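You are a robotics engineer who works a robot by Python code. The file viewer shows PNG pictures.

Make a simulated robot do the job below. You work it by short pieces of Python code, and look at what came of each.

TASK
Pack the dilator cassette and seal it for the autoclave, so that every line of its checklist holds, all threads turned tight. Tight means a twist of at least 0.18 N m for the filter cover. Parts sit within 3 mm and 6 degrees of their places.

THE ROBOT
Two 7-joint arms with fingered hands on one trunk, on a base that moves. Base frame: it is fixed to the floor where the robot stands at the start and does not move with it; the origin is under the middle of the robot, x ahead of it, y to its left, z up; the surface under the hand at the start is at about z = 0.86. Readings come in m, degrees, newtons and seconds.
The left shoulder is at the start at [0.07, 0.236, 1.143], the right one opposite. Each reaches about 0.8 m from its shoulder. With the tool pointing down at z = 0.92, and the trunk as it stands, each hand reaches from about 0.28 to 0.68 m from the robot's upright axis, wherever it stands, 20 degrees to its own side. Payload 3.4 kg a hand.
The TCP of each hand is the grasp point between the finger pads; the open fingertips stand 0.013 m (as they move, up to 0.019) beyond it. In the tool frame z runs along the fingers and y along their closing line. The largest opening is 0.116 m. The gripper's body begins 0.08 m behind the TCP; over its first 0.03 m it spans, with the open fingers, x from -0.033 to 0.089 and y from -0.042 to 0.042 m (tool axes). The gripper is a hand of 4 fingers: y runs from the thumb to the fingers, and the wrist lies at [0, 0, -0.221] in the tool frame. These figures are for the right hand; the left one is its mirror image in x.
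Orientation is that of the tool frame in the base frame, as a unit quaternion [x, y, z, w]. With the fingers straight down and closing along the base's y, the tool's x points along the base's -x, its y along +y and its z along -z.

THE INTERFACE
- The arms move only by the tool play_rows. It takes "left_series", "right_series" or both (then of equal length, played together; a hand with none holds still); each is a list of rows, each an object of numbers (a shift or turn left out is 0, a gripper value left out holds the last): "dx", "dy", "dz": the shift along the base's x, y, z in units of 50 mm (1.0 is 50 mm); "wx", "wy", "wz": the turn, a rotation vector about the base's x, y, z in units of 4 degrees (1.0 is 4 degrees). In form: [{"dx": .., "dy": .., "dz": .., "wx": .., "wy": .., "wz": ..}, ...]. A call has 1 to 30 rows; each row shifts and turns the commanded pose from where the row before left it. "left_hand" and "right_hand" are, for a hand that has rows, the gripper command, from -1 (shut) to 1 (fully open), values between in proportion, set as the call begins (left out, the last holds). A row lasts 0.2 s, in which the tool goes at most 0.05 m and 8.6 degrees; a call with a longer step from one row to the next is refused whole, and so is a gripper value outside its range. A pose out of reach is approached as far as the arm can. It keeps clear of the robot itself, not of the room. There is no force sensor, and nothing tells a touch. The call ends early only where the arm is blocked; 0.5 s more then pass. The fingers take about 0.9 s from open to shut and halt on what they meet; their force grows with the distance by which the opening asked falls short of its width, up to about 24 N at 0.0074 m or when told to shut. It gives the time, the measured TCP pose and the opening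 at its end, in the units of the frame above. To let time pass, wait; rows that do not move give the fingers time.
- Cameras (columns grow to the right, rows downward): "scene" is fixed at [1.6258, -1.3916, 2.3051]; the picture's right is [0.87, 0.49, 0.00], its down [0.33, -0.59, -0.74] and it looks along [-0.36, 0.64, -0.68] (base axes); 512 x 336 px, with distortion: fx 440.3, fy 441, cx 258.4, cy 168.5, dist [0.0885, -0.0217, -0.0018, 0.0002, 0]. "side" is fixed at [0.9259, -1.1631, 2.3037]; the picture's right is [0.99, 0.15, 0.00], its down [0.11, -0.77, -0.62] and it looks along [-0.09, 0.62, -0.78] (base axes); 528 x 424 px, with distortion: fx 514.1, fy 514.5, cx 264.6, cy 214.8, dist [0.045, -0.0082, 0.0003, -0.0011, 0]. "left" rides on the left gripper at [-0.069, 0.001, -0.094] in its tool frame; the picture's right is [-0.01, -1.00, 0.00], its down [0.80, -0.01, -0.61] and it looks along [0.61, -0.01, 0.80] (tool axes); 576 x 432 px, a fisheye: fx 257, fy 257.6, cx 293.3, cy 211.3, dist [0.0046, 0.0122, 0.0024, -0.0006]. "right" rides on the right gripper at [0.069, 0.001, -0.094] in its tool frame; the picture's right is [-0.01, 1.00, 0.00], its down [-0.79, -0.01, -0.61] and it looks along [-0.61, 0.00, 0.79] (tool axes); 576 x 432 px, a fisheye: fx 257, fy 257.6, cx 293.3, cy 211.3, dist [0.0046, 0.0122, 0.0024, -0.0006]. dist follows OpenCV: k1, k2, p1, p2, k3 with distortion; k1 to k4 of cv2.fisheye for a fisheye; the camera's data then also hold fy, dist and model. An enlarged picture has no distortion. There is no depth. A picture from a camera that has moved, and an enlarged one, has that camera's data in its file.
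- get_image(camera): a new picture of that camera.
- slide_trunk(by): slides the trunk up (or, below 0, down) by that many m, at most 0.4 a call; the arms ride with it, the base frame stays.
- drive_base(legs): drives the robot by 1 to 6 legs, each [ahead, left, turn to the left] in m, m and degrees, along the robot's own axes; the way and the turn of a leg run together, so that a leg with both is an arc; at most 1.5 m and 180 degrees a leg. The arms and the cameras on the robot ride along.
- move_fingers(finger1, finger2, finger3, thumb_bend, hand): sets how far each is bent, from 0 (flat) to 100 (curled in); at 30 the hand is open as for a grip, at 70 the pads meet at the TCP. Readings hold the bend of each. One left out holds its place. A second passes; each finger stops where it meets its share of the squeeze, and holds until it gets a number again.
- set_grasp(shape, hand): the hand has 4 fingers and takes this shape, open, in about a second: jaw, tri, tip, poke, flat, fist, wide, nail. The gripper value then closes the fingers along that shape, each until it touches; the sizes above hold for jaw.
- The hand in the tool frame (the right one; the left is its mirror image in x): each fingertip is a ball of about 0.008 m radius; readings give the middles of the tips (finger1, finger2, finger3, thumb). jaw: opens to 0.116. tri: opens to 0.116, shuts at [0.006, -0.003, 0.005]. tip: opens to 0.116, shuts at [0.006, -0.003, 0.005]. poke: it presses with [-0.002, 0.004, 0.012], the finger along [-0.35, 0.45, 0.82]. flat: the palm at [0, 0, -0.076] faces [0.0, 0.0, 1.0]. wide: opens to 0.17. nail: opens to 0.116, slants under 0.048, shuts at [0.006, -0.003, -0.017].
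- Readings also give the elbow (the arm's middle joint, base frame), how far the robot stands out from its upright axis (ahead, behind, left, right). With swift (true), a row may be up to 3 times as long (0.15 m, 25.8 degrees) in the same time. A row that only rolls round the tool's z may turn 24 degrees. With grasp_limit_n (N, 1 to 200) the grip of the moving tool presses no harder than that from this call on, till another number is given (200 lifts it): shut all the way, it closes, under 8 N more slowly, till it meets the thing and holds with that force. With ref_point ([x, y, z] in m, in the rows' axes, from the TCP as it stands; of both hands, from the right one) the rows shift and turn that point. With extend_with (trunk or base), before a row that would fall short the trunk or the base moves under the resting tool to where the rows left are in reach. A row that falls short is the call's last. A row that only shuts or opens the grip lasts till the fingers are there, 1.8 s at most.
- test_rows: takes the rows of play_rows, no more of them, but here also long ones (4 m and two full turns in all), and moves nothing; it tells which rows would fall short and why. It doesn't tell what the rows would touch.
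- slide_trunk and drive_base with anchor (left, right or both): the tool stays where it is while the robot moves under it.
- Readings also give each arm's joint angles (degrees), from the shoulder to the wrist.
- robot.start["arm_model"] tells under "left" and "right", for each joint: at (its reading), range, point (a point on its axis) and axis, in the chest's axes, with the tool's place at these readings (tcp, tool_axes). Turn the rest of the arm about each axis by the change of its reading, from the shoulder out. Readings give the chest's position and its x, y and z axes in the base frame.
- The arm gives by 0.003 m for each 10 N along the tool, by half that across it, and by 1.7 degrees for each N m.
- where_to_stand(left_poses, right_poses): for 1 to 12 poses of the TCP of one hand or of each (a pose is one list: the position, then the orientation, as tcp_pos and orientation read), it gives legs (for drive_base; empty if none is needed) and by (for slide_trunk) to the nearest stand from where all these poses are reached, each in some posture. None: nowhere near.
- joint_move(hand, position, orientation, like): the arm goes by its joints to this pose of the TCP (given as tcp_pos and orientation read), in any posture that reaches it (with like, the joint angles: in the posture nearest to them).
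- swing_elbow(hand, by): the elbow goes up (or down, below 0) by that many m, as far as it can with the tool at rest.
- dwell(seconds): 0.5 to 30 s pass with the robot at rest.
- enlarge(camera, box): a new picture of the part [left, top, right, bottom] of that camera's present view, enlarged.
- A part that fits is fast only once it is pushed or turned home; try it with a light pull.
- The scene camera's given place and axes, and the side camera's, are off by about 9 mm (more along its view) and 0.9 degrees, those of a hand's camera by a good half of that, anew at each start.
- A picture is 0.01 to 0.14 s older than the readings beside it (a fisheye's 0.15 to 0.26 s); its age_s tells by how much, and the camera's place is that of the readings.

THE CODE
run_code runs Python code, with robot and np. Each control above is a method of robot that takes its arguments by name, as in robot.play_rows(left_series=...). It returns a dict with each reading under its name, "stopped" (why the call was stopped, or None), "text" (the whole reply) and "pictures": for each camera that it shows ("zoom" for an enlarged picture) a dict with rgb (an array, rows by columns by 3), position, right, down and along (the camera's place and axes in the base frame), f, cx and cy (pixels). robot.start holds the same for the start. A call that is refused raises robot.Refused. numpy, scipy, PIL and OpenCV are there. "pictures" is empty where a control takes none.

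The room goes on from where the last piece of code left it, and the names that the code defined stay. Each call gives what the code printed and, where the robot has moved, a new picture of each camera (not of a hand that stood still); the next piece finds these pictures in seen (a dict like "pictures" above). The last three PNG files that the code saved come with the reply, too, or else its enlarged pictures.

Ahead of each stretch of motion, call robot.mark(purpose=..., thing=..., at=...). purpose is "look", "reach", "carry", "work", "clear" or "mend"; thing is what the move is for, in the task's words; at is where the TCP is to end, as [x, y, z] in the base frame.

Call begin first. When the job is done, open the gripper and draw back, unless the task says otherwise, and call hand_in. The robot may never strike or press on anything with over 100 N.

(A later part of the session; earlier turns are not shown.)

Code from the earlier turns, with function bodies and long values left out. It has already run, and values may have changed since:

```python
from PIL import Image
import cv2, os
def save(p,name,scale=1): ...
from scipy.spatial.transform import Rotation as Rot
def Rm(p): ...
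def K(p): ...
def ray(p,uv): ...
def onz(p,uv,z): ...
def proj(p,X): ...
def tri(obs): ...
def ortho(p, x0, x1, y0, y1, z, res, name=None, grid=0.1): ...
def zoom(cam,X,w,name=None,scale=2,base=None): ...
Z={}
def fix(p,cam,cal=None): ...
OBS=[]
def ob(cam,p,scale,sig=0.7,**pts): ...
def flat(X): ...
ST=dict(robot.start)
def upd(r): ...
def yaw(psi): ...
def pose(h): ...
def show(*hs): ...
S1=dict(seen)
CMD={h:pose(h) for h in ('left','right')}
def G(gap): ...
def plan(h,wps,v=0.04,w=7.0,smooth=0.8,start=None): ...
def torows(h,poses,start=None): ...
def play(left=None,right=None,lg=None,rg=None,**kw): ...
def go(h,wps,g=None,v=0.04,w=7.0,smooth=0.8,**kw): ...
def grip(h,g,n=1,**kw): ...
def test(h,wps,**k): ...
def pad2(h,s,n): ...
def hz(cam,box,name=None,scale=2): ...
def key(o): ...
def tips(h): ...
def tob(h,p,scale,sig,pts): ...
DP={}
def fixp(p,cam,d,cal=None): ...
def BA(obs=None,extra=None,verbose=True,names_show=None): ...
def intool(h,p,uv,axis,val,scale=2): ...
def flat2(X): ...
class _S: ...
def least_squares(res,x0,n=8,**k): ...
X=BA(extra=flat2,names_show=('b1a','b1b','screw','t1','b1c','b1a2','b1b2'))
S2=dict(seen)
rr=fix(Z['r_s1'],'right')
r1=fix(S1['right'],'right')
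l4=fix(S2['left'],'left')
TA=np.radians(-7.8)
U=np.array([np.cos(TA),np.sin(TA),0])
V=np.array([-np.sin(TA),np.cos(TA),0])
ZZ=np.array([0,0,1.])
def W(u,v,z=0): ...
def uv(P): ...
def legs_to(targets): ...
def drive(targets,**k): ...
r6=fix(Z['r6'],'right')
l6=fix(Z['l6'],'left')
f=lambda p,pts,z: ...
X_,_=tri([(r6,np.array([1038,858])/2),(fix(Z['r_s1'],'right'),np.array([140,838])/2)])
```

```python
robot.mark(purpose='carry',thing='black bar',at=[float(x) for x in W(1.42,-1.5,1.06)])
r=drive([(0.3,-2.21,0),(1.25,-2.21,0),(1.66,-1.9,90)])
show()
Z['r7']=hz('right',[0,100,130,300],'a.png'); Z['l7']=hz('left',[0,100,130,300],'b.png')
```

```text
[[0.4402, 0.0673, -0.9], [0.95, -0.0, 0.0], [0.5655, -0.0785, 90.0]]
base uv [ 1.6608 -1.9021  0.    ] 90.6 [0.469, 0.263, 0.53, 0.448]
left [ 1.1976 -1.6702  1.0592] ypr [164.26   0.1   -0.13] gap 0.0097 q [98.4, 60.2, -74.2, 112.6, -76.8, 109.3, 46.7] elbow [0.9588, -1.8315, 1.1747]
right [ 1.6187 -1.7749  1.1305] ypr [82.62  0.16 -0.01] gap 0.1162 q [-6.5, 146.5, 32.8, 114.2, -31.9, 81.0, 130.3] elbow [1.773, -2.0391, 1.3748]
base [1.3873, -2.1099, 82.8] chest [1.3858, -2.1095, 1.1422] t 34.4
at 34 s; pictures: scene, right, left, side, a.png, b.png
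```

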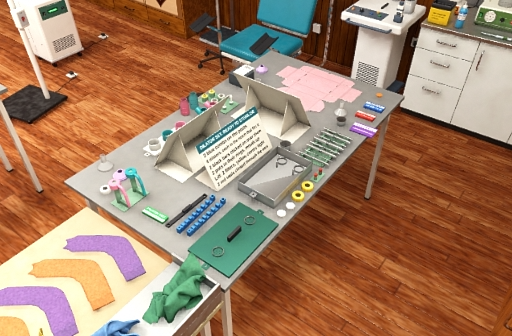

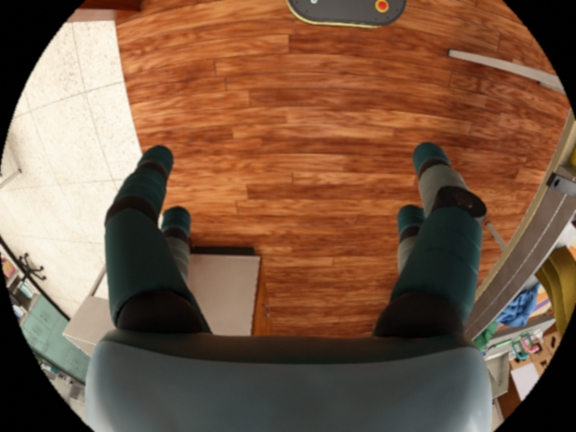

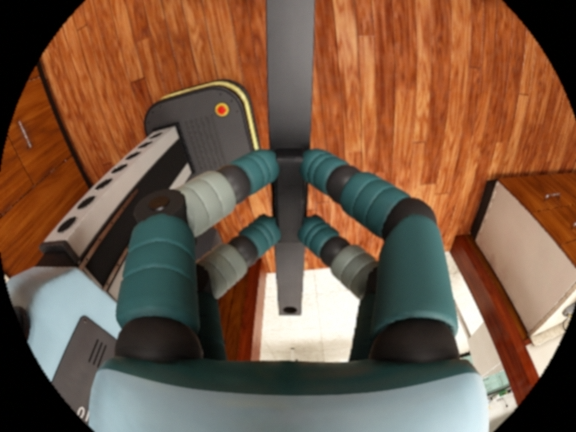

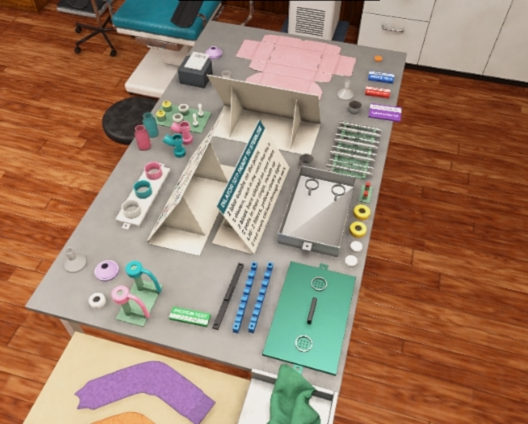

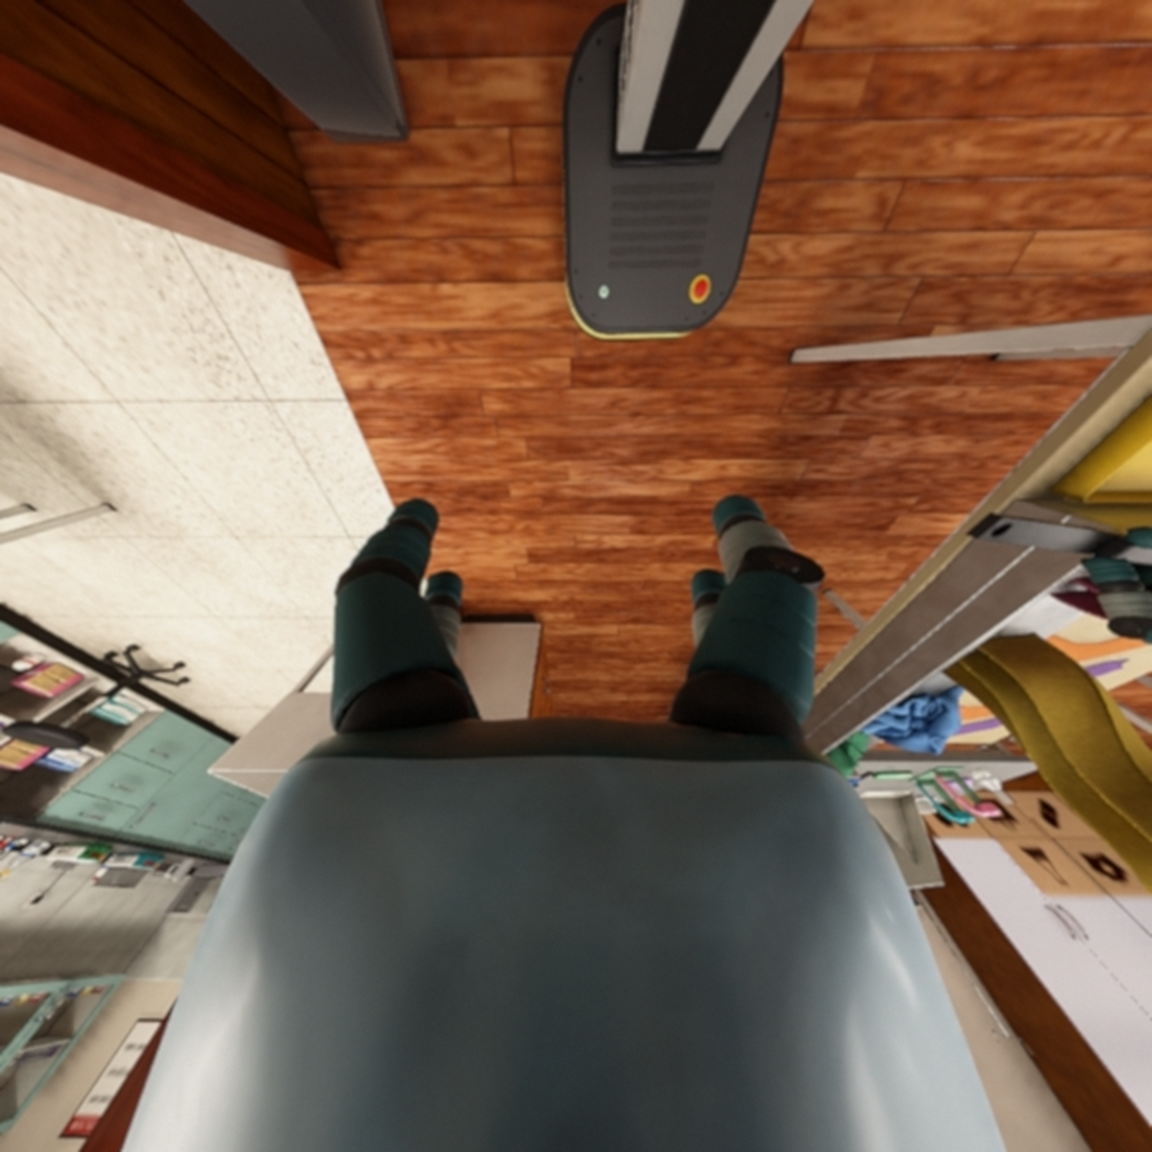

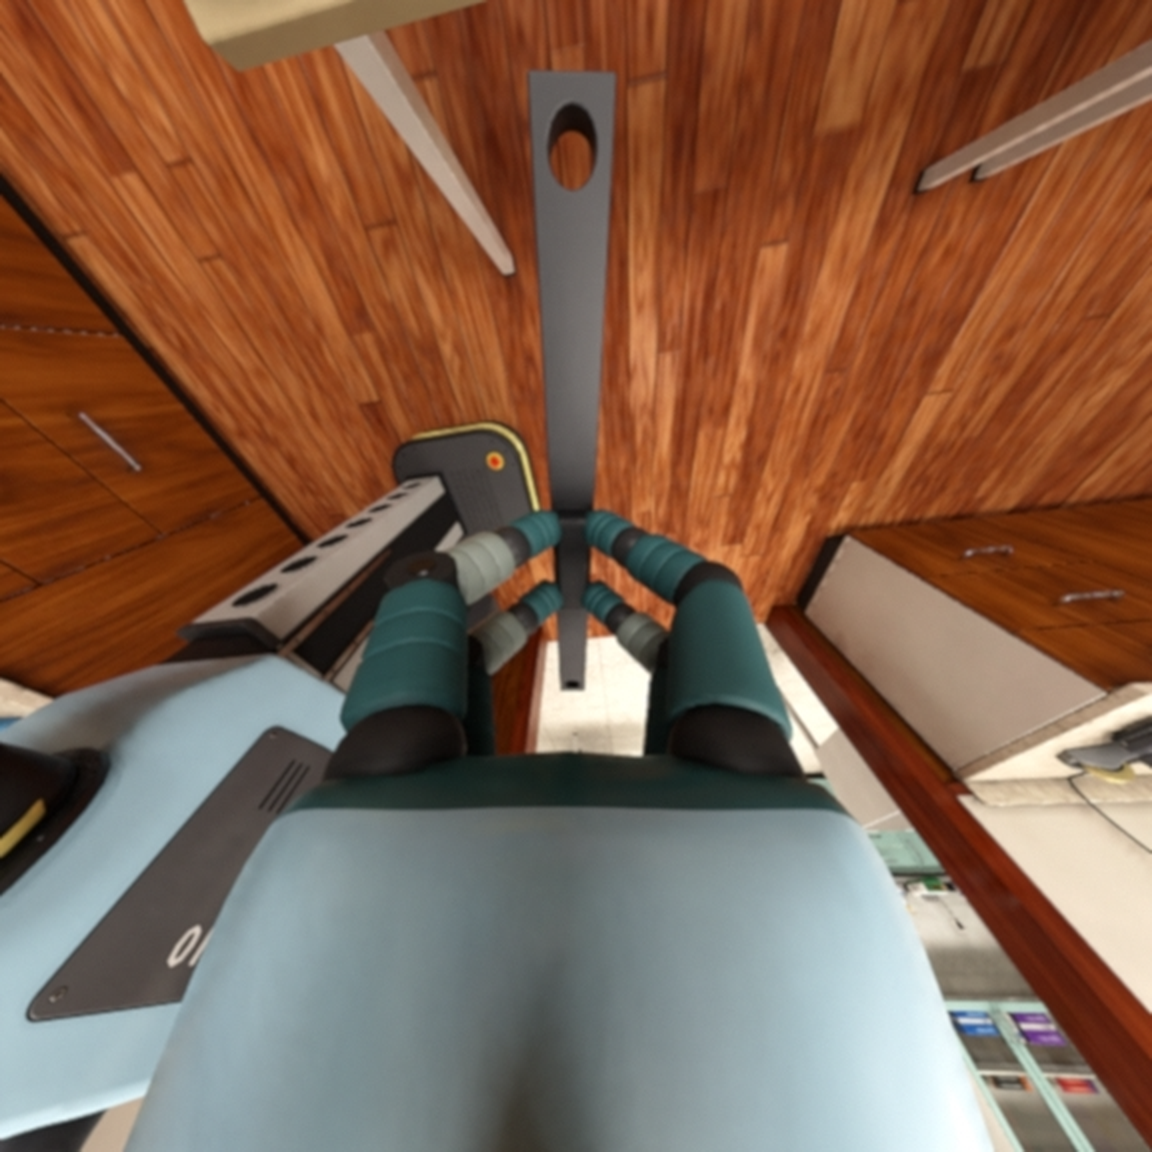

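```python
r7=fix(Z['r7'],'right'); l7=fix(Z['l7'],'left')
print('counter foot',f(r7,[[533,616]],0),f(l7,[[843,535],[1150,497]],0.08))
print('legs',f(l7,[[920,190],[976,178],[510,274]],0),f(r7,[[793,357]],0))
print('yellow back edge',f(r7,[[1150,335],[815,692]],0.78))
X_,e=tri([(r7,np.array([1030,636])/2),(r6,np.array([1040,722])/2)]); print(uv(X_),e)
for n in ('earA','earB','p1b','p2b','c1a','c1b','c2b','b2a','b2b','s1','s2','y1','y2','d6a','d6b','lidc','cardc','t1','t3'): print(n,uv(X[n]))
# own arm model, for planning
AM=robot.start['arm_model']
def fk(h,q):
    m=AM[h]; R=Rot.identity(); t=np.zeros(3); pts=[]
    for a,p,q0,qi in zip(m['axis'],m['point'],m['at'],q):
        p=np.array(p); pts.append(R.apply(p)+t)
        Ri=Rot.from_rotvec(np.array(a)*np.radians(qi-q0)); t=R.apply(p-Ri.apply(p))+t; R=R*Ri
    return R.apply(m['tcp'])+t, R*Rot.from_matrix(np.array(m['tool_axes']).T), np.array(pts)
for h in ('left','right'):
    C=np.array(ST['chest axes']).T; p,R,pts=fk(h,ST[h+'_joint angles']); print(C@p+ST['chest position'],ST[h+'_tcp_pos'],C@pts[3]+ST['chest position'],ST[h+'_elbow'])
    q=list(ST[h+'_joint angles']); 
    for e in (2,30,60,144): q[3]=e; pts=fk(h,q)[2]; print(e,np.linalg.norm(pts[5]-pts[1]))
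```

```text
counter foot [[ 2.1358 -0.3317  0.    ]] [[ 2.0938 -0.3572  0.08  ]
 [ 2.0702  0.8184  0.08  ]]
legs [[ 1.0976 -0.5516  0.    ]
 [ 1.0961 -0.4223  0.    ]
 [ 1.1023 -1.6412  0.    ]] [[ 1.0791 -1.638   0.    ]]
yellow back edge [[ 1.1312 -1.6364  0.78  ]
 [ 1.0992 -0.7981  0.78  ]]
[ 0.9397 -1.1773  0.8767] [0.002857496712913977, 0.0028574967129138826]
earA [ 0.9394 -0.0532  0.9068]
earB [0.9395 0.3002 0.9073]
p1b [0.8912 0.2016 0.9027]
p2b [0.9872 0.2007 0.9033]
c1a [ 0.7999 -0.3808  0.8899]
c1b [ 0.788  -0.1581  0.889 ]
c2b [ 0.8384 -0.1447  0.8891]
b2a [ 0.7379 -0.3865  0.871 ]
b2b [ 0.7427 -0.1639  0.8709]
s1 [1.0882 0.2417 0.8945]
s2 [1.0879 0.285  0.8944]
y1 [1.0889 0.0884 0.8786]
y2 [1.0888 0.1672 0.8798]
d6a [0.9205 0.3856 0.8762]
d6b [1.0987 0.3868 0.8756]
lidc [ 0.8976 -0.103   0.8729]
cardc [0.8495 0.5851 0.8648]
t1 [ 0.1524 -0.484   0.8647]
t3 [1.1325 1.1733 0.8647]
[ 1.198  -1.6723  1.0598] [1.1976, -1.6702, 1.0592] [ 0.9585 -1.8287  1.1736] [0.9588, -1.8315, 1.1747]
2 0.5777677912391852
30 0.5721135070379098
60 0.5284954658965366
144 0.23460706193699749
[ 1.6194 -1.7768  1.1305] [1.6187, -1.7749, 1.1305] [ 1.772  -2.0402  1.3748] [1.773, -2.0391, 1.3748]
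2 0.5779130547599668
30 0.572228997395886
60 0.528573039755182
144 0.2345721122440521
at 34 s; pictures: none, as the robot has not moved
```

```python
robot.mark(purpose='carry',thing='black bar',at=[float(x) for x in W(1.06,-0.59,1.06)])
r=drive([(1.72,-1.45,180),(1.70,-0.85,185),(1.42,-0.28,192)])
show()
print(uv(pose('left')[0]),uv(pose('right')[0]))
S3=dict(seen)
```

```text
[[0.306, -0.4026, 89.4], [-0.0062, -0.6005, 5.0], [0.1928, -0.6055, 7.0]]
base uv [ 1.4256 -0.2587  0.    ] -168.2 [0.471, 0.263, 0.529, 0.448]
left [ 0.9777 -0.7167  1.059 ] ypr [-94.78   0.16  -0.01] gap 0.0096 q [98.3, 60.1, -74.2, 112.5, -76.8, 109.3, 46.7] elbow [1.1801, -0.9211, 1.1738]
right [ 0.998  -0.284   1.1306] ypr [-176.1    0.     0. ] gap 0.1162 q [-6.6, 146.5, 32.8, 114.1, -31.9, 81.0, 130.2] elbow [1.2311, -0.0822, 1.3757]
base [1.3773, -0.4498, -176.0] chest [1.3736, -0.4473, 1.143] t 45.4
[ 1.0659 -0.5774  1.059 ] [ 1.0273 -0.1459  1.1306]
at 45 s; pictures: scene, right, left, side
```

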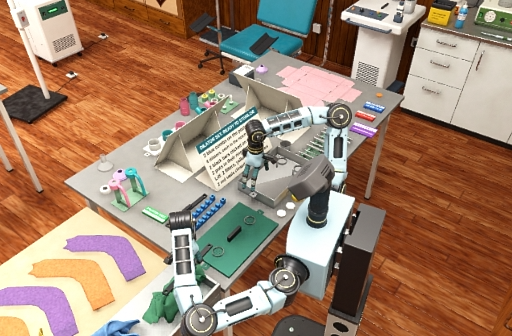

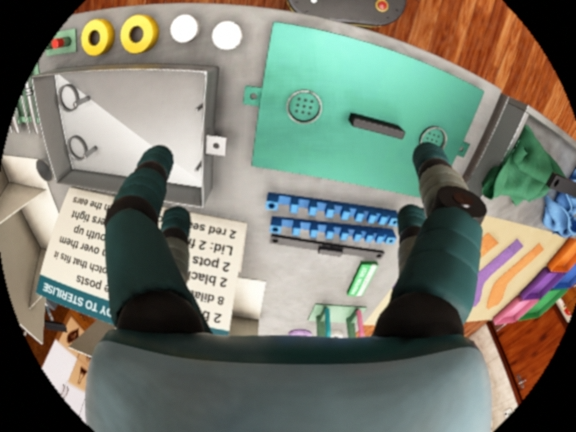

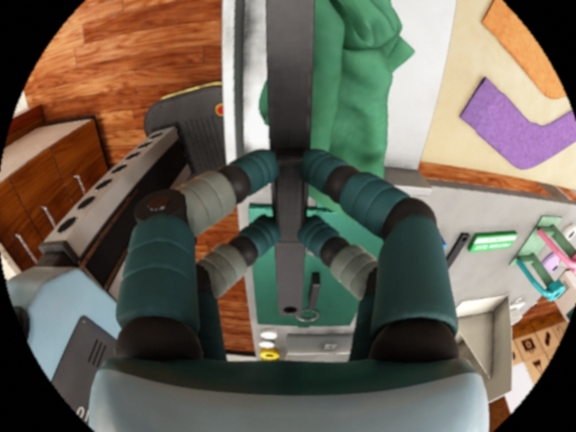

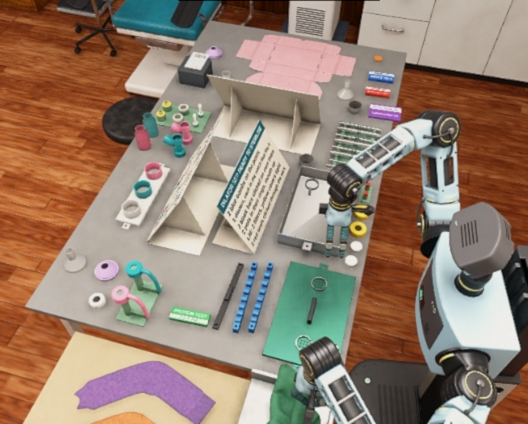

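```python
Z['r8a']=hz('right',[40,50,240,220],'a.png'); Z['r8b']=hz('right',[255,150,415,290],'b.png'); Z['r8c']=hz('right',[235,10,485,200],'c.png')
```

```text
at 45 s; pictures: a.png, b.png, c.png
```

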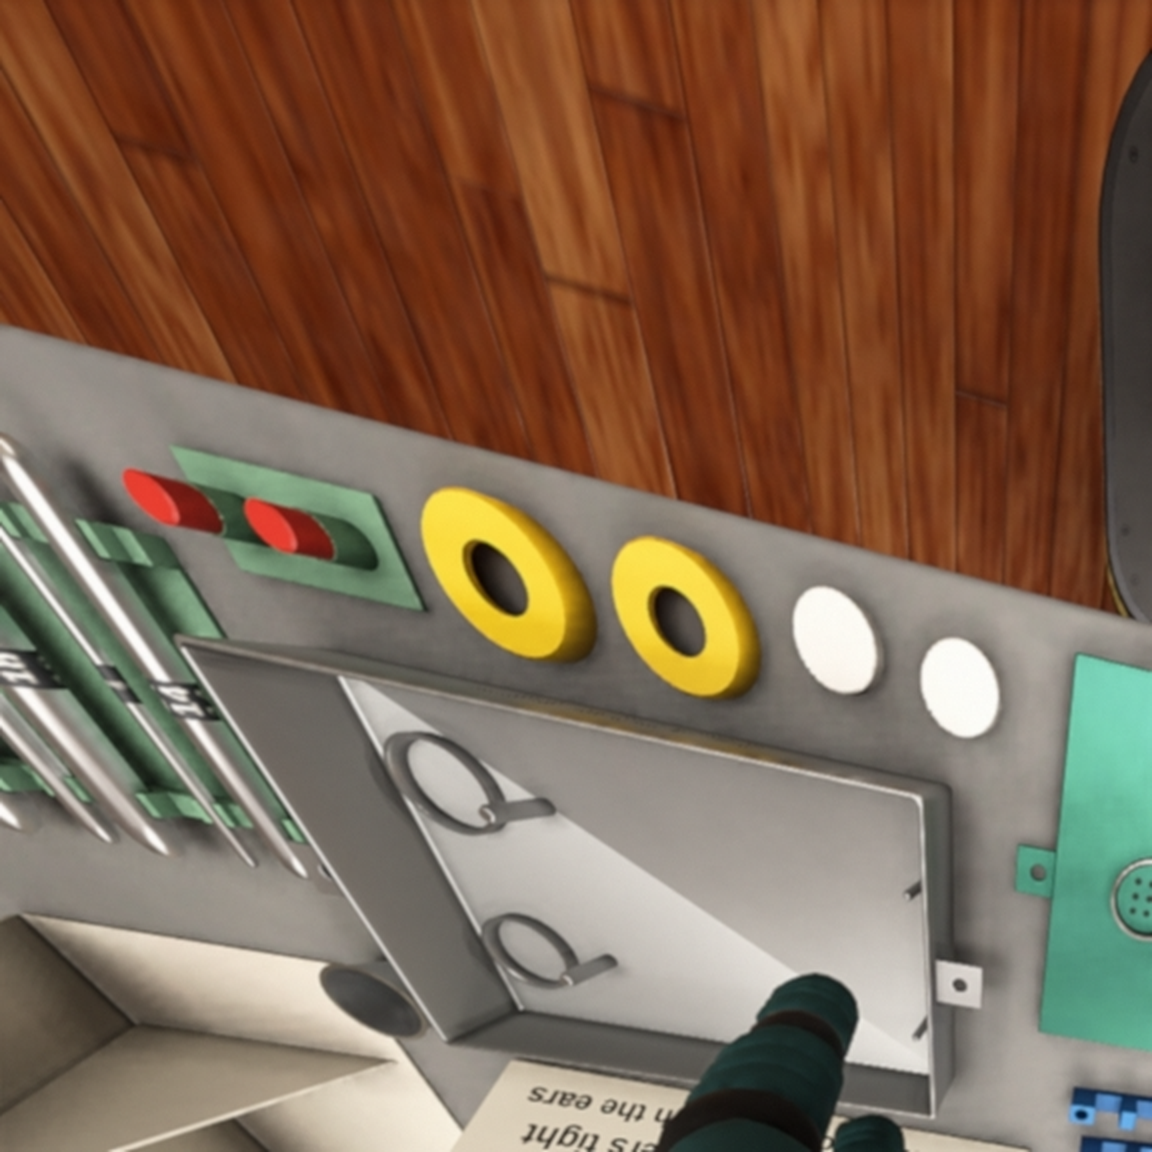

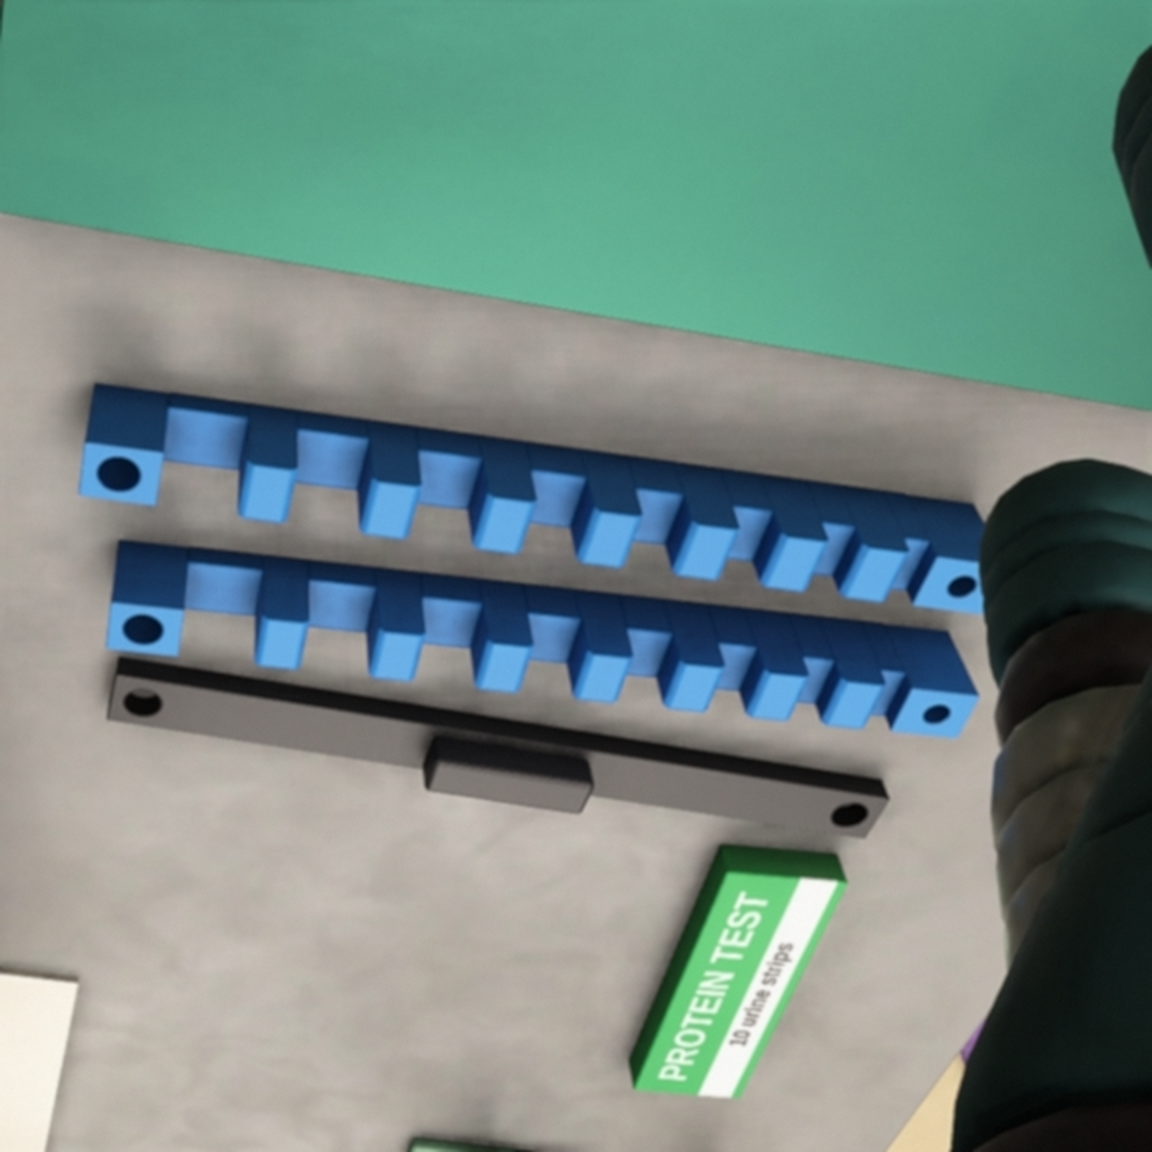

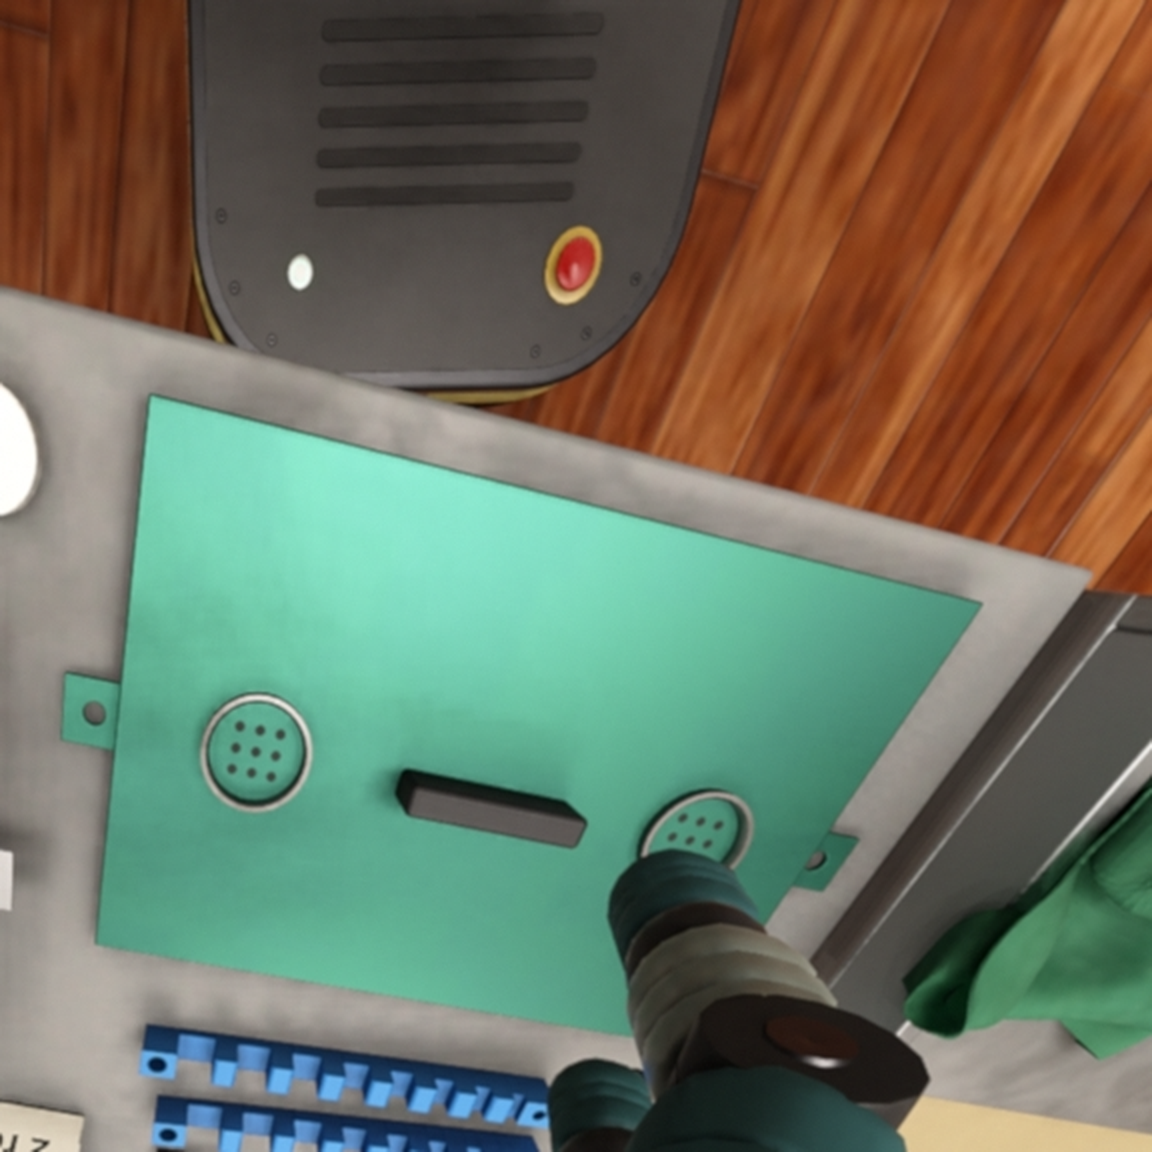

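```python
def hzp(cam,Pw,w,name=None,scale=2):
    p=fix(robot.get_image(camera=cam)['pictures'][cam],cam); u,v=proj(p,Pw)[0]; H,Wd=p['rgb'].shape[:2]; h=w*H/Wd if cam in('scene','side') else w
    l=min(max(u-w/2,0),Wd-w); t=min(max(v-h/2,0),H-h)
    return hz(cam,[int(l),int(t),int(l+w),int(t+h)],name,scale)
Z['r8d']=hzp('right',W(0.939,-0.025,0.895),96,'a.png')
Z['r8e']=hzp('right',W(0.939,0.22,0.885),80,'b.png')
Z['sd_lid']=hzp('side',W(1.0,-0.24,0.875),110,'c.png',2.2)
```

```text
at 45 s; pictures: a.png, b.png, c.png
```

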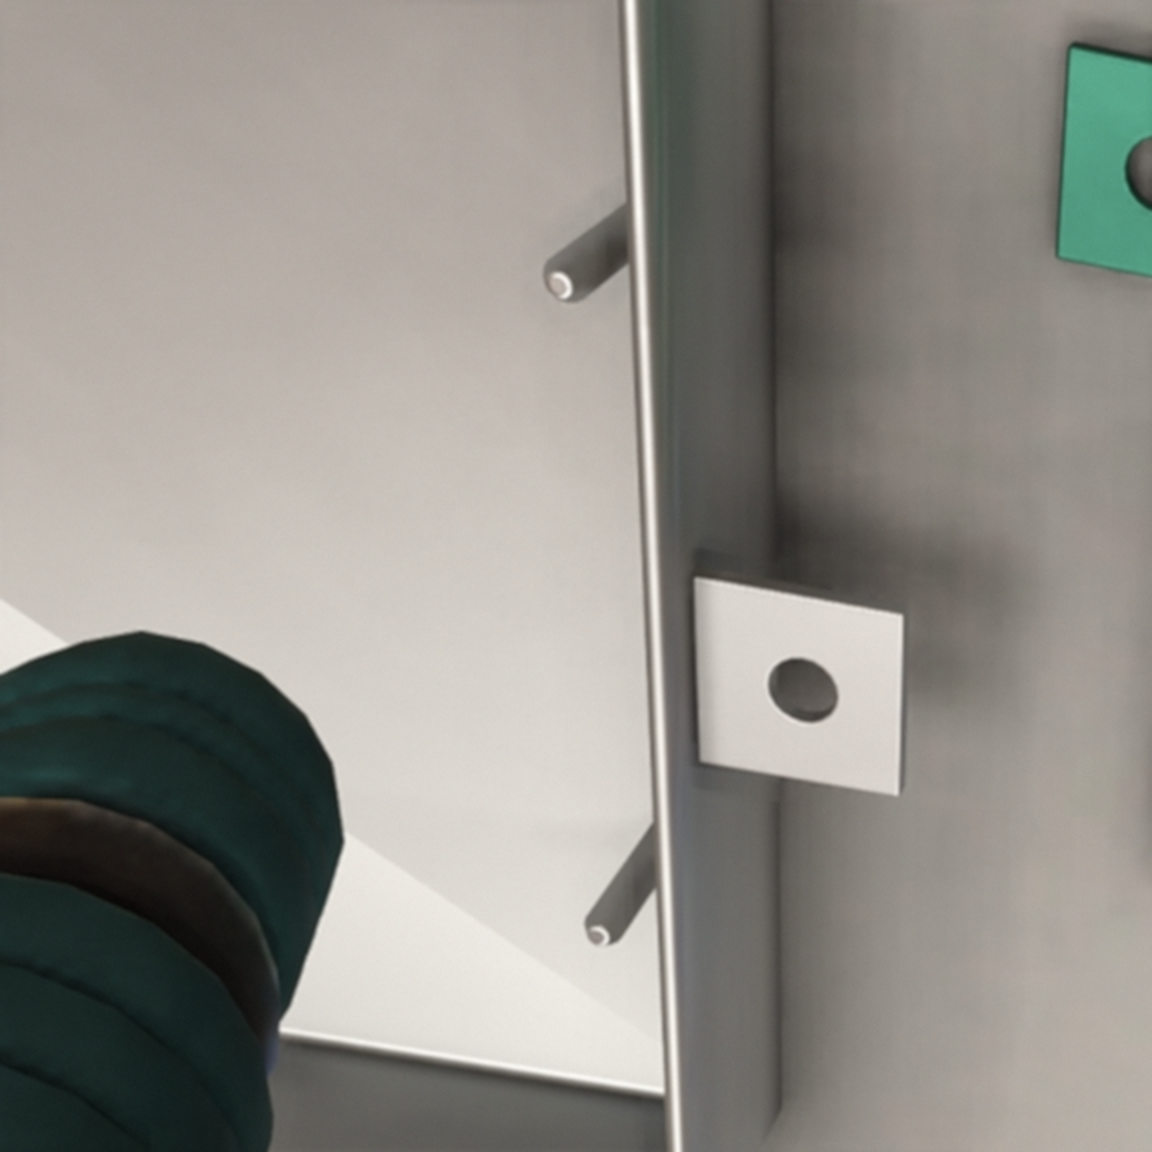

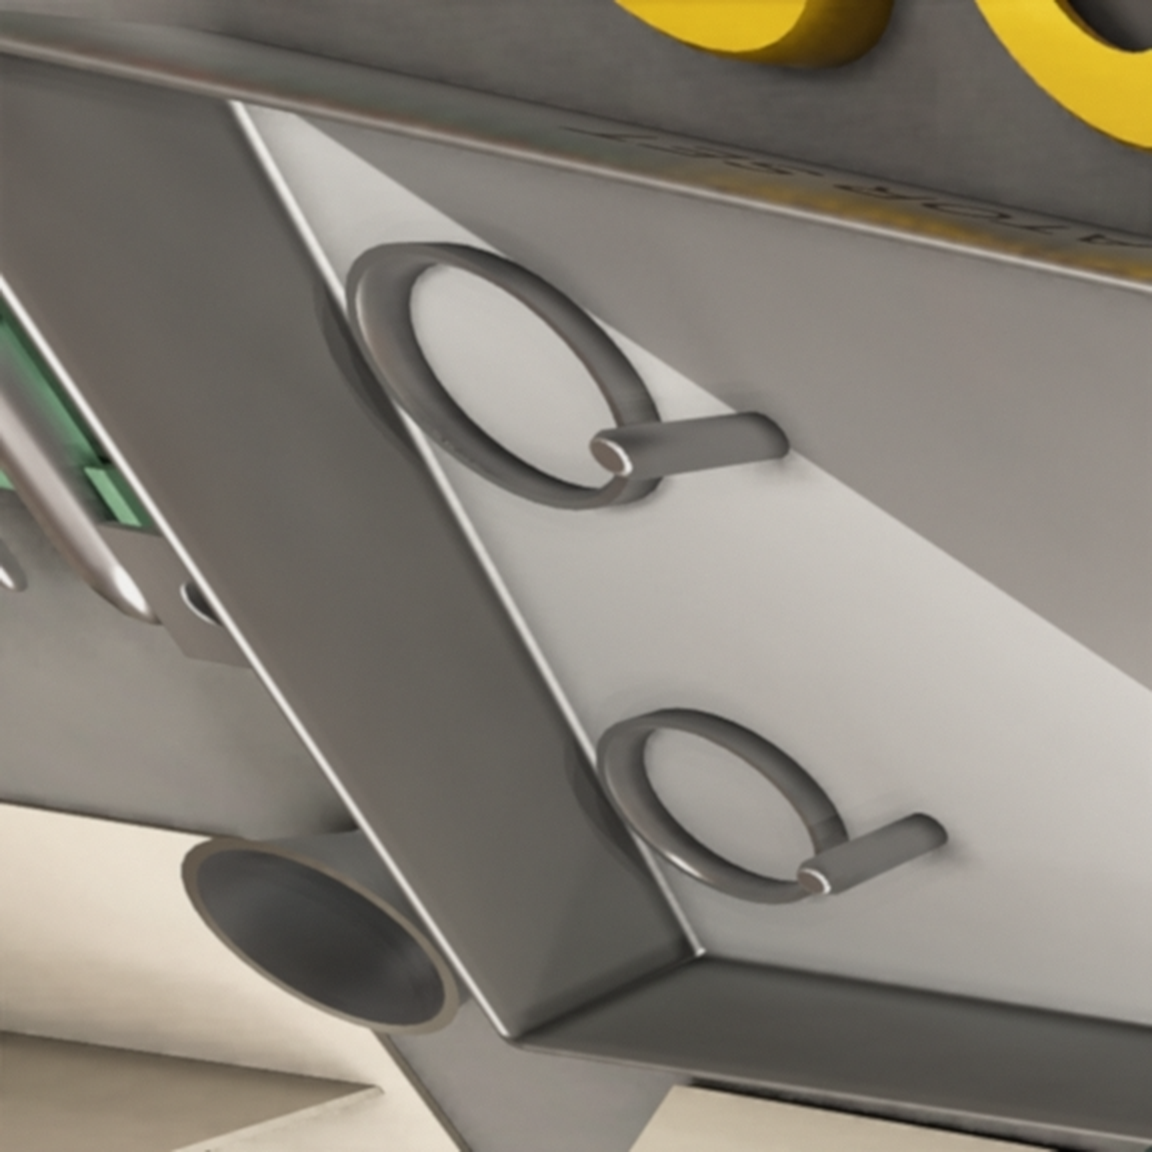

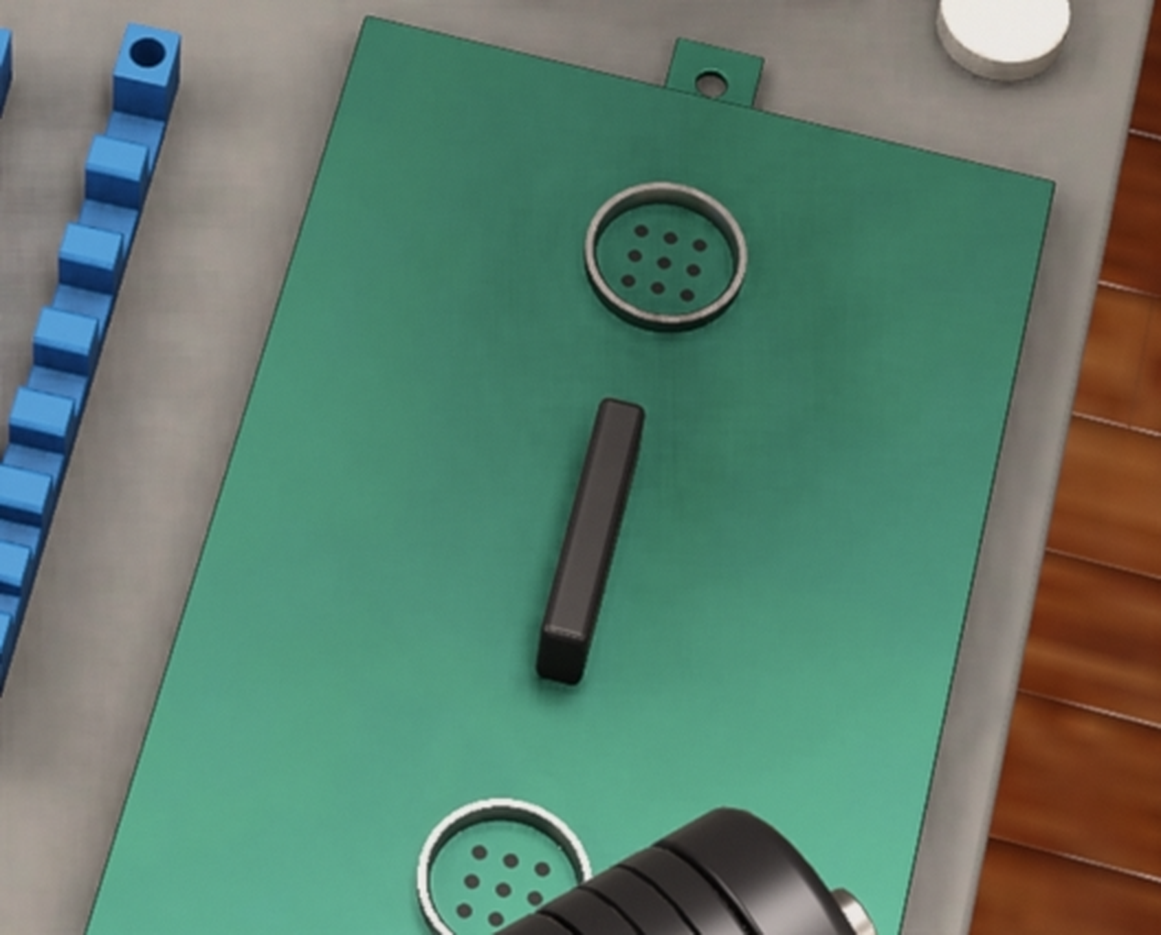

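```python
ob('right',Z['r8d'],2,p2a=(559,285),p1a=(598,936),earA=(803,689))
ob('right',Z['r8e'],2,p2b=(609,455),p1b=(812,881),p2b0=(766,435),p1b0=(927,830))
ob('side',Z['sd_cas'],2.2,sig=1.2,p1b0=(449,346),p2b0=(720,405))
ob('scene',Z['sc_cas'],2.4,sig=1.2,p1b0=(526,347),p2b0=(723,443))
ob('right',Z['r8b'],2,c2b=(119,474),c1b=(143,629),b2b=(143,702),c2a=(961,586),c1a=(936,713),b2a=(849,814))
ob('right',Z['r8a'],2,sig=1.2,y1=(676,620),y2=(495,576),s1=(270,525),s2=(151,497),w1=(959,688),w2=(835,639))
ob('right',Z['r8c'],2,lidc=(97,944),lidc2=(151,395),fB=(256,751),fA=(694,831),learB=(94,712))
ob('side',Z['sd_lid'],2.2,lidc=(366,16),lidc2=(1055,182),fB=(664,263),fA=(503,890),learB=(711,84),c2b=(147,52))
ob('side',Z['sd_cas'],2.2,sig=1.2,w2=(944,889))
Z['r8f']=hz('right',[83,60,503,300],'a.png')
def flat3(X):
    L=np.linalg.norm
    return flat2(X)+[(X['p1b'][2]-X[n][2])/.0002 for n in ('p2b','p1a','p2a')]+[(X['c1a'][2]-X[n][2])/.0002 for n in ('c1b','c2a','c2b')]+[(X['earA'][2]-X['earB'][2])/.0002]+[(X['lidc'][2]-X[n][2])/.0003 for n in ('lidc2','fA','fB')]+[(L(X['c1a']-X['c1b'])-L(X[a]-X[b]))/.0002 for a,b in (('c2a','c2b'),('p1a','p1b'),('p2a','p2b'),('b2a','b2b'),('b1a','b1b'))]
far=('p1a','p2a','p1b','p2b','p1b0','p2b0','earA','earB','c1a','c1b','c2a','c2b','b2a','b2b','y1','y2','s1','s2','w2','lidc','lidc2','fA','fB','learB','d6a','d6b','cardc')
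X=BA(extra=flat3,names_show=far)
for n in far: print(n,uv(X[n]))
print(np.linalg.norm(X['c1a']-X['c1b']))
```

```text
scene [-0.8605 -0.2489 -0.1274] [ 3.9804 -3.8407 -3.8469]
side [ 0.4766 -0.0607  0.0739] [ 1.9367 -7.0509  4.1157]
left [0.1564 0.0653 0.0991] [ 1.1492 -0.0778 -3.4433]
right [0.2507 0.4744 0.0171] [ 1.7214  4.1883 -3.7824]
left [ 0.1602 -0.0311  1.1528] [ 0.02 -0.04  0.03] [0.6 0.3 0.1]
left [ 0.2264 -0.062   1.0199] [-0.01 -0.   -0.03] [-0.2 -0.9 -0.6]
left [ 0.2317 -0.0114  0.9769] [-0.04  0.03 -0.04] [-1.1 -0.3  0.8]
left [ 0.2948 -0.1121  1.1349] [ 0.12 -0.04  0.03] [ 0.5  1.7 -0.6]
left [0.5602 0.2312 1.134 ] [-0.02  0.03 -0.03] [-0.2  0.1  0.2]
right [ 0.2959 -0.1882  1.2252] [-0.02 -0.01  0.03] [ 0.1 -0.1  0.4]
right [ 1.0668 -0.2776  1.2247] [ 0.01  0.02 -0.06] [-0.1 -0.3 -0. ]
tips [ 2.2  1.   1.9  1.2  1.1  2.6  0.5  1.4 -1.1 -2.4 -1.6 -0.4  0.1 -1.1 -0.8 -3.4]
b2a [ 0.6806 -0.4818  0.8699] [('side', 0.3), ('scene', 0.4), ('right', 0.2)]
b2b [ 0.7151 -0.261   0.8698] [('side', 0.1), ('scene', 0.1), ('right', 0.1)]
c1a [ 0.7429 -0.4844  0.8887] [('side', 0.2), ('scene', 0.3), ('right', 0.2)]
c1b [ 0.761  -0.2616  0.8887] [('side', 0.1), ('scene', 0.3), ('right', 0.0)]
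c2a [ 0.7893 -0.4772  0.8887] [('side', 0.1), ('right', 0.2)]
c2b [ 0.8128 -0.255   0.8887] [('side', 0.1), ('scene', 0.1), ('right', 0.2), ('side', 0.2)]
cardc [0.9215 0.4699 0.8646] [('side', 0.3), ('scene', 0.6)]
d6a [0.9655 0.2616 0.8763] [('side', 0.0), ('scene', 0.0)]
d6b [1.1428 0.2389 0.876 ] [('side', 0.1), ('scene', 0.1)]
earA [ 0.9255 -0.1776  0.907 ] [('side', 0.1), ('scene', 0.2), ('right', 0.1)]
earB [0.9727 0.1745 0.907 ] [('side', 0.1), ('scene', 0.2)]
fA [ 0.95   -0.5054  0.8739] [('right', 3.5), ('side', 1.5)]
fB [ 0.977  -0.2971  0.8739] [('right', 0.1), ('side', 0.1)]
learB [ 0.9866 -0.2247  0.8637] [('right', 0.0), ('side', 0.0)]
lidc [ 0.8776 -0.2223  0.8739] [('side', 0.4), ('scene', 0.5), ('right', 0.3), ('side', 0.1)]
lidc2 [ 1.0924 -0.251   0.8739] [('right', 0.7), ('side', 1.0)]
p1a [ 0.8818 -0.1393  0.9025] [('side', 1.0), ('right', 0.2)]
p1b [0.9118 0.0822 0.9026] [('side', 0.5), ('scene', 0.2), ('right', 0.2)]
p1b0 [0.9124 0.0802 0.8673] [('right', 0.1), ('side', 0.2), ('scene', 0.1)]
p2a [ 0.9769 -0.1523  0.9026] [('side', 0.7), ('right', 0.3)]
p2b [1.0069 0.0692 0.9025] [('side', 0.6), ('scene', 0.3), ('right', 0.4)]
p2b0 [1.0067 0.0686 0.8655] [('right', 0.2), ('side', 0.6), ('scene', 0.7)]
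s1 [1.1129 0.0958 0.8952] [('side', 0.3), ('scene', 0.4), ('right', 0.3)]
s2 [1.1185 0.1386 0.8955] [('side', 0.3), ('scene', 0.1), ('right', 0.5)]
w2 [ 1.0904 -0.1292  0.8739] [('right', 0.6), ('side', 0.6)]
y1 [ 1.0932 -0.0564  0.8787] [('side', 0.3), ('scene', 0.1), ('right', 0.7)]
y2 [1.1037 0.0216 0.8803] [('side', 0.3), ('scene', 0.3), ('right', 0.5)]
p1a [ 0.8926 -0.0184  0.9025]
p2a [ 0.9886 -0.0183  0.9026]
p1b [0.8922 0.2052 0.9026]
p2b [0.9882 0.2052 0.9025]
p1b0 [0.893  0.2033 0.8673]
p2b0 [0.988  0.2045 0.8655]
earA [ 0.941  -0.0504  0.907 ]
earB [0.9401 0.3049 0.907 ]
c1a [ 0.8018 -0.3791  0.8887]
c1b [ 0.7894 -0.156   0.8887]
c2a [ 0.8468 -0.3657  0.8887]
c2b [ 0.8399 -0.1423  0.8887]
b2a [ 0.7396 -0.385   0.8699]
b2b [ 0.7439 -0.1615  0.8698]
y1 [1.0908 0.0925 0.8787]
y2 [1.0905 0.1712 0.8803]
s1 [1.0897 0.2459 0.8952]
s2 [1.0894 0.2891 0.8955]
w2 [1.0979 0.0199 0.8739]
lidc [ 0.8996 -0.1011  0.8739]
lidc2 [ 1.1164 -0.1004  0.8739]
fA [ 1.0098 -0.3718  0.8739]
fB [ 1.0083 -0.1618  0.8739]
learB [ 1.008  -0.0887  0.8637]
d6a [0.921  0.3902 0.8763]
d6b [1.0998 0.3918 0.876 ]
cardc [0.8492 0.5906 0.8646]
0.22351338279782235
at 45 s; pictures: a.png
```

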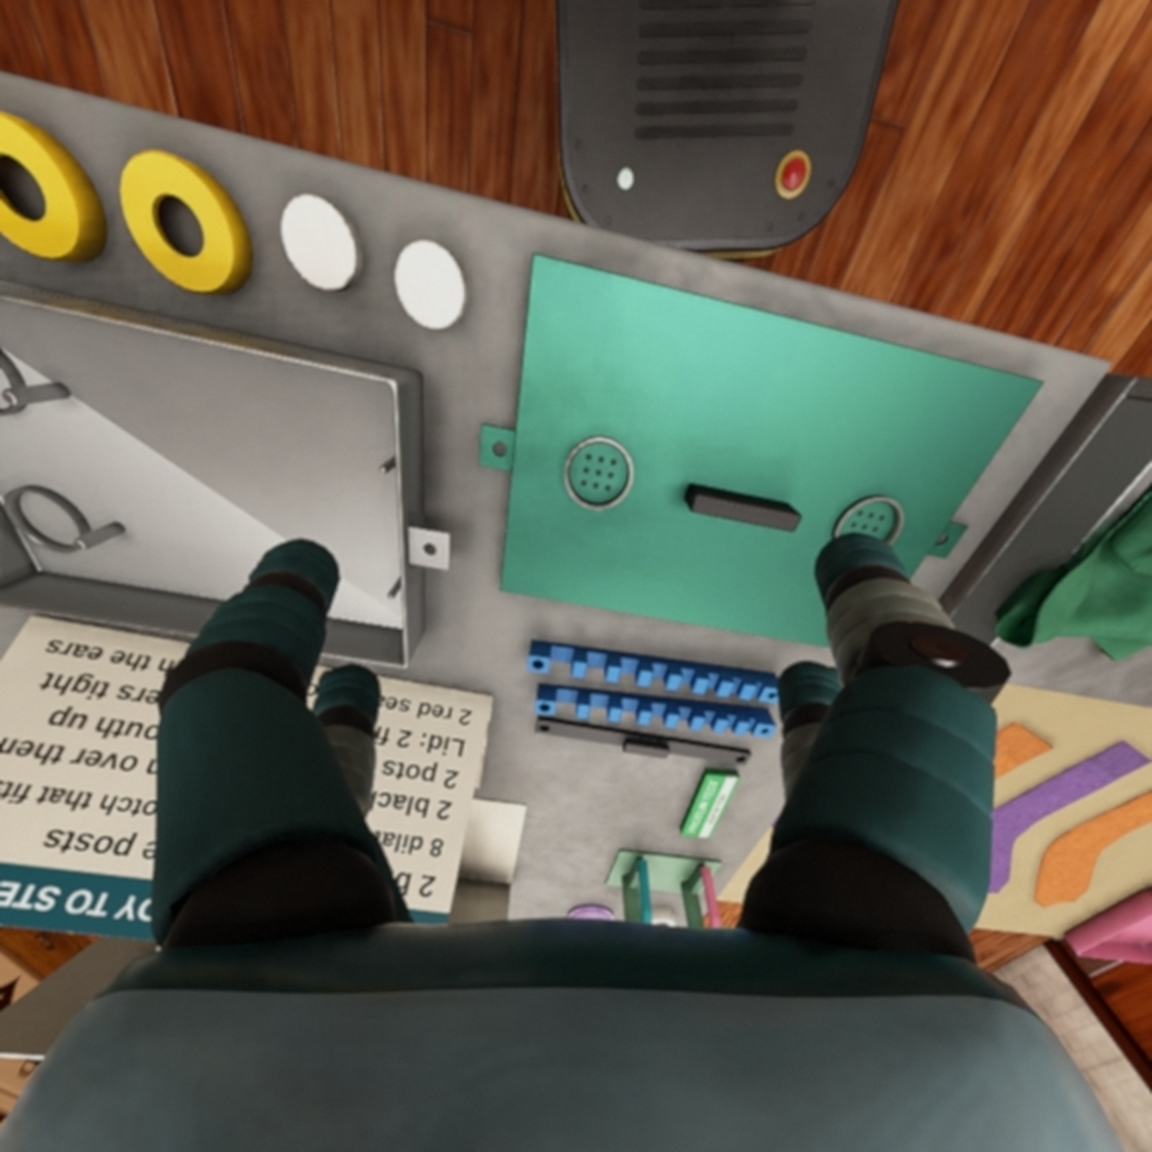

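```python
OBS[:]=[o for o in OBS if not(o[0]=='fA' and o[1]=='right')]
def F(p,cam):
    k=(cam,)+tuple(np.round(p['position'],4))
    return fixp(p,cam,DP[k]) if k in DP else fix(p,cam)
def strip(p,O,ex,a0,a1,b0,b1,res,z=None,tick=0.01):
    # top view in a frame at O, columns along ex, rows along -ey
    ex=np.array(ex,float); ex/=np.linalg.norm(ex); ey=np.cross(ZZ,ex)
    A=np.arange(a0,a1,res); B=np.arange(b1,b0,-res); AA,BB=np.meshgrid(A,B)
    P=np.array(O)+AA[...,None]*ex+BB[...,None]*ey
    if z is not None: P[...,2]=z
    m=proj(p,P.reshape(-1,3)).reshape(AA.shape+(2,)).astype(np.float32)
    im=cv2.remap(np.ascontiguousarray(p['rgb']),m[...,0],m[...,1],cv2.INTER_CUBIC)
    for a in np.arange(np.ceil(a0/tick)*tick,a1,tick):
        c=int(round((a-a0)/res)); cv2.line(im,(c,0),(c,8),(255,255,0),1); cv2.putText(im,'%d'%round(a*1000),(c-8,20),0,0.35,(255,255,0),1)
    for b in np.arange(np.ceil(b0/tick)*tick,b1,tick):
        c=int(round((b1-b)/res)); cv2.line(im,(0,c),(8,c),(255,255,0),1); cv2.putText(im,'%d'%round(b*1000),(10,c+4),0,0.35,(255,255,0),1)
    return im
cc=(X['c2a']+X['c2b'])/2; ex=X['c2b']-X['c2a']
ims=[strip(F(Z['r8b'],'right'),cc,ex,-.13,.13,-.025,.025,.0002),strip(F(Z['sd_comb'],'side'),cc,ex,-.13,.13,-.025,.025,.0002),strip(F(Z['sc_comb'],'scene'),cc,ex,-.13,.13,-.025,.025,.0002)]
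Image.fromarray(np.vstack(ims)).save('a.png')
# side face of the comb: vertical plane 9 mm toward the robot
p=F(Z['r8b'],'right'); e=ex/np.linalg.norm(ex); n=np.cross(e,ZZ)
A=np.arange(-.13,.13,.0002); B=np.arange(0.895,0.855,-.0002); AA,BB=np.meshgrid(A,B)
out=[]
for p in (F(Z['r8b'],'right'),F(Z['sc_comb'],'scene')):
    Pp=cc+n*0.008+AA[...,None]*e; Pp[...,2]=BB
    m=proj(p,Pp.reshape(-1,3)).reshape(AA.shape+(2,)).astype(np.float32); out.append(cv2.remap(np.ascontiguousarray(p['rgb']),m[...,0],m[...,1],cv2.INTER_CUBIC))
Image.fromarray(np.vstack(out)).save('b.png')
```

```text
at 45 s; pictures: a.png, b.png
```

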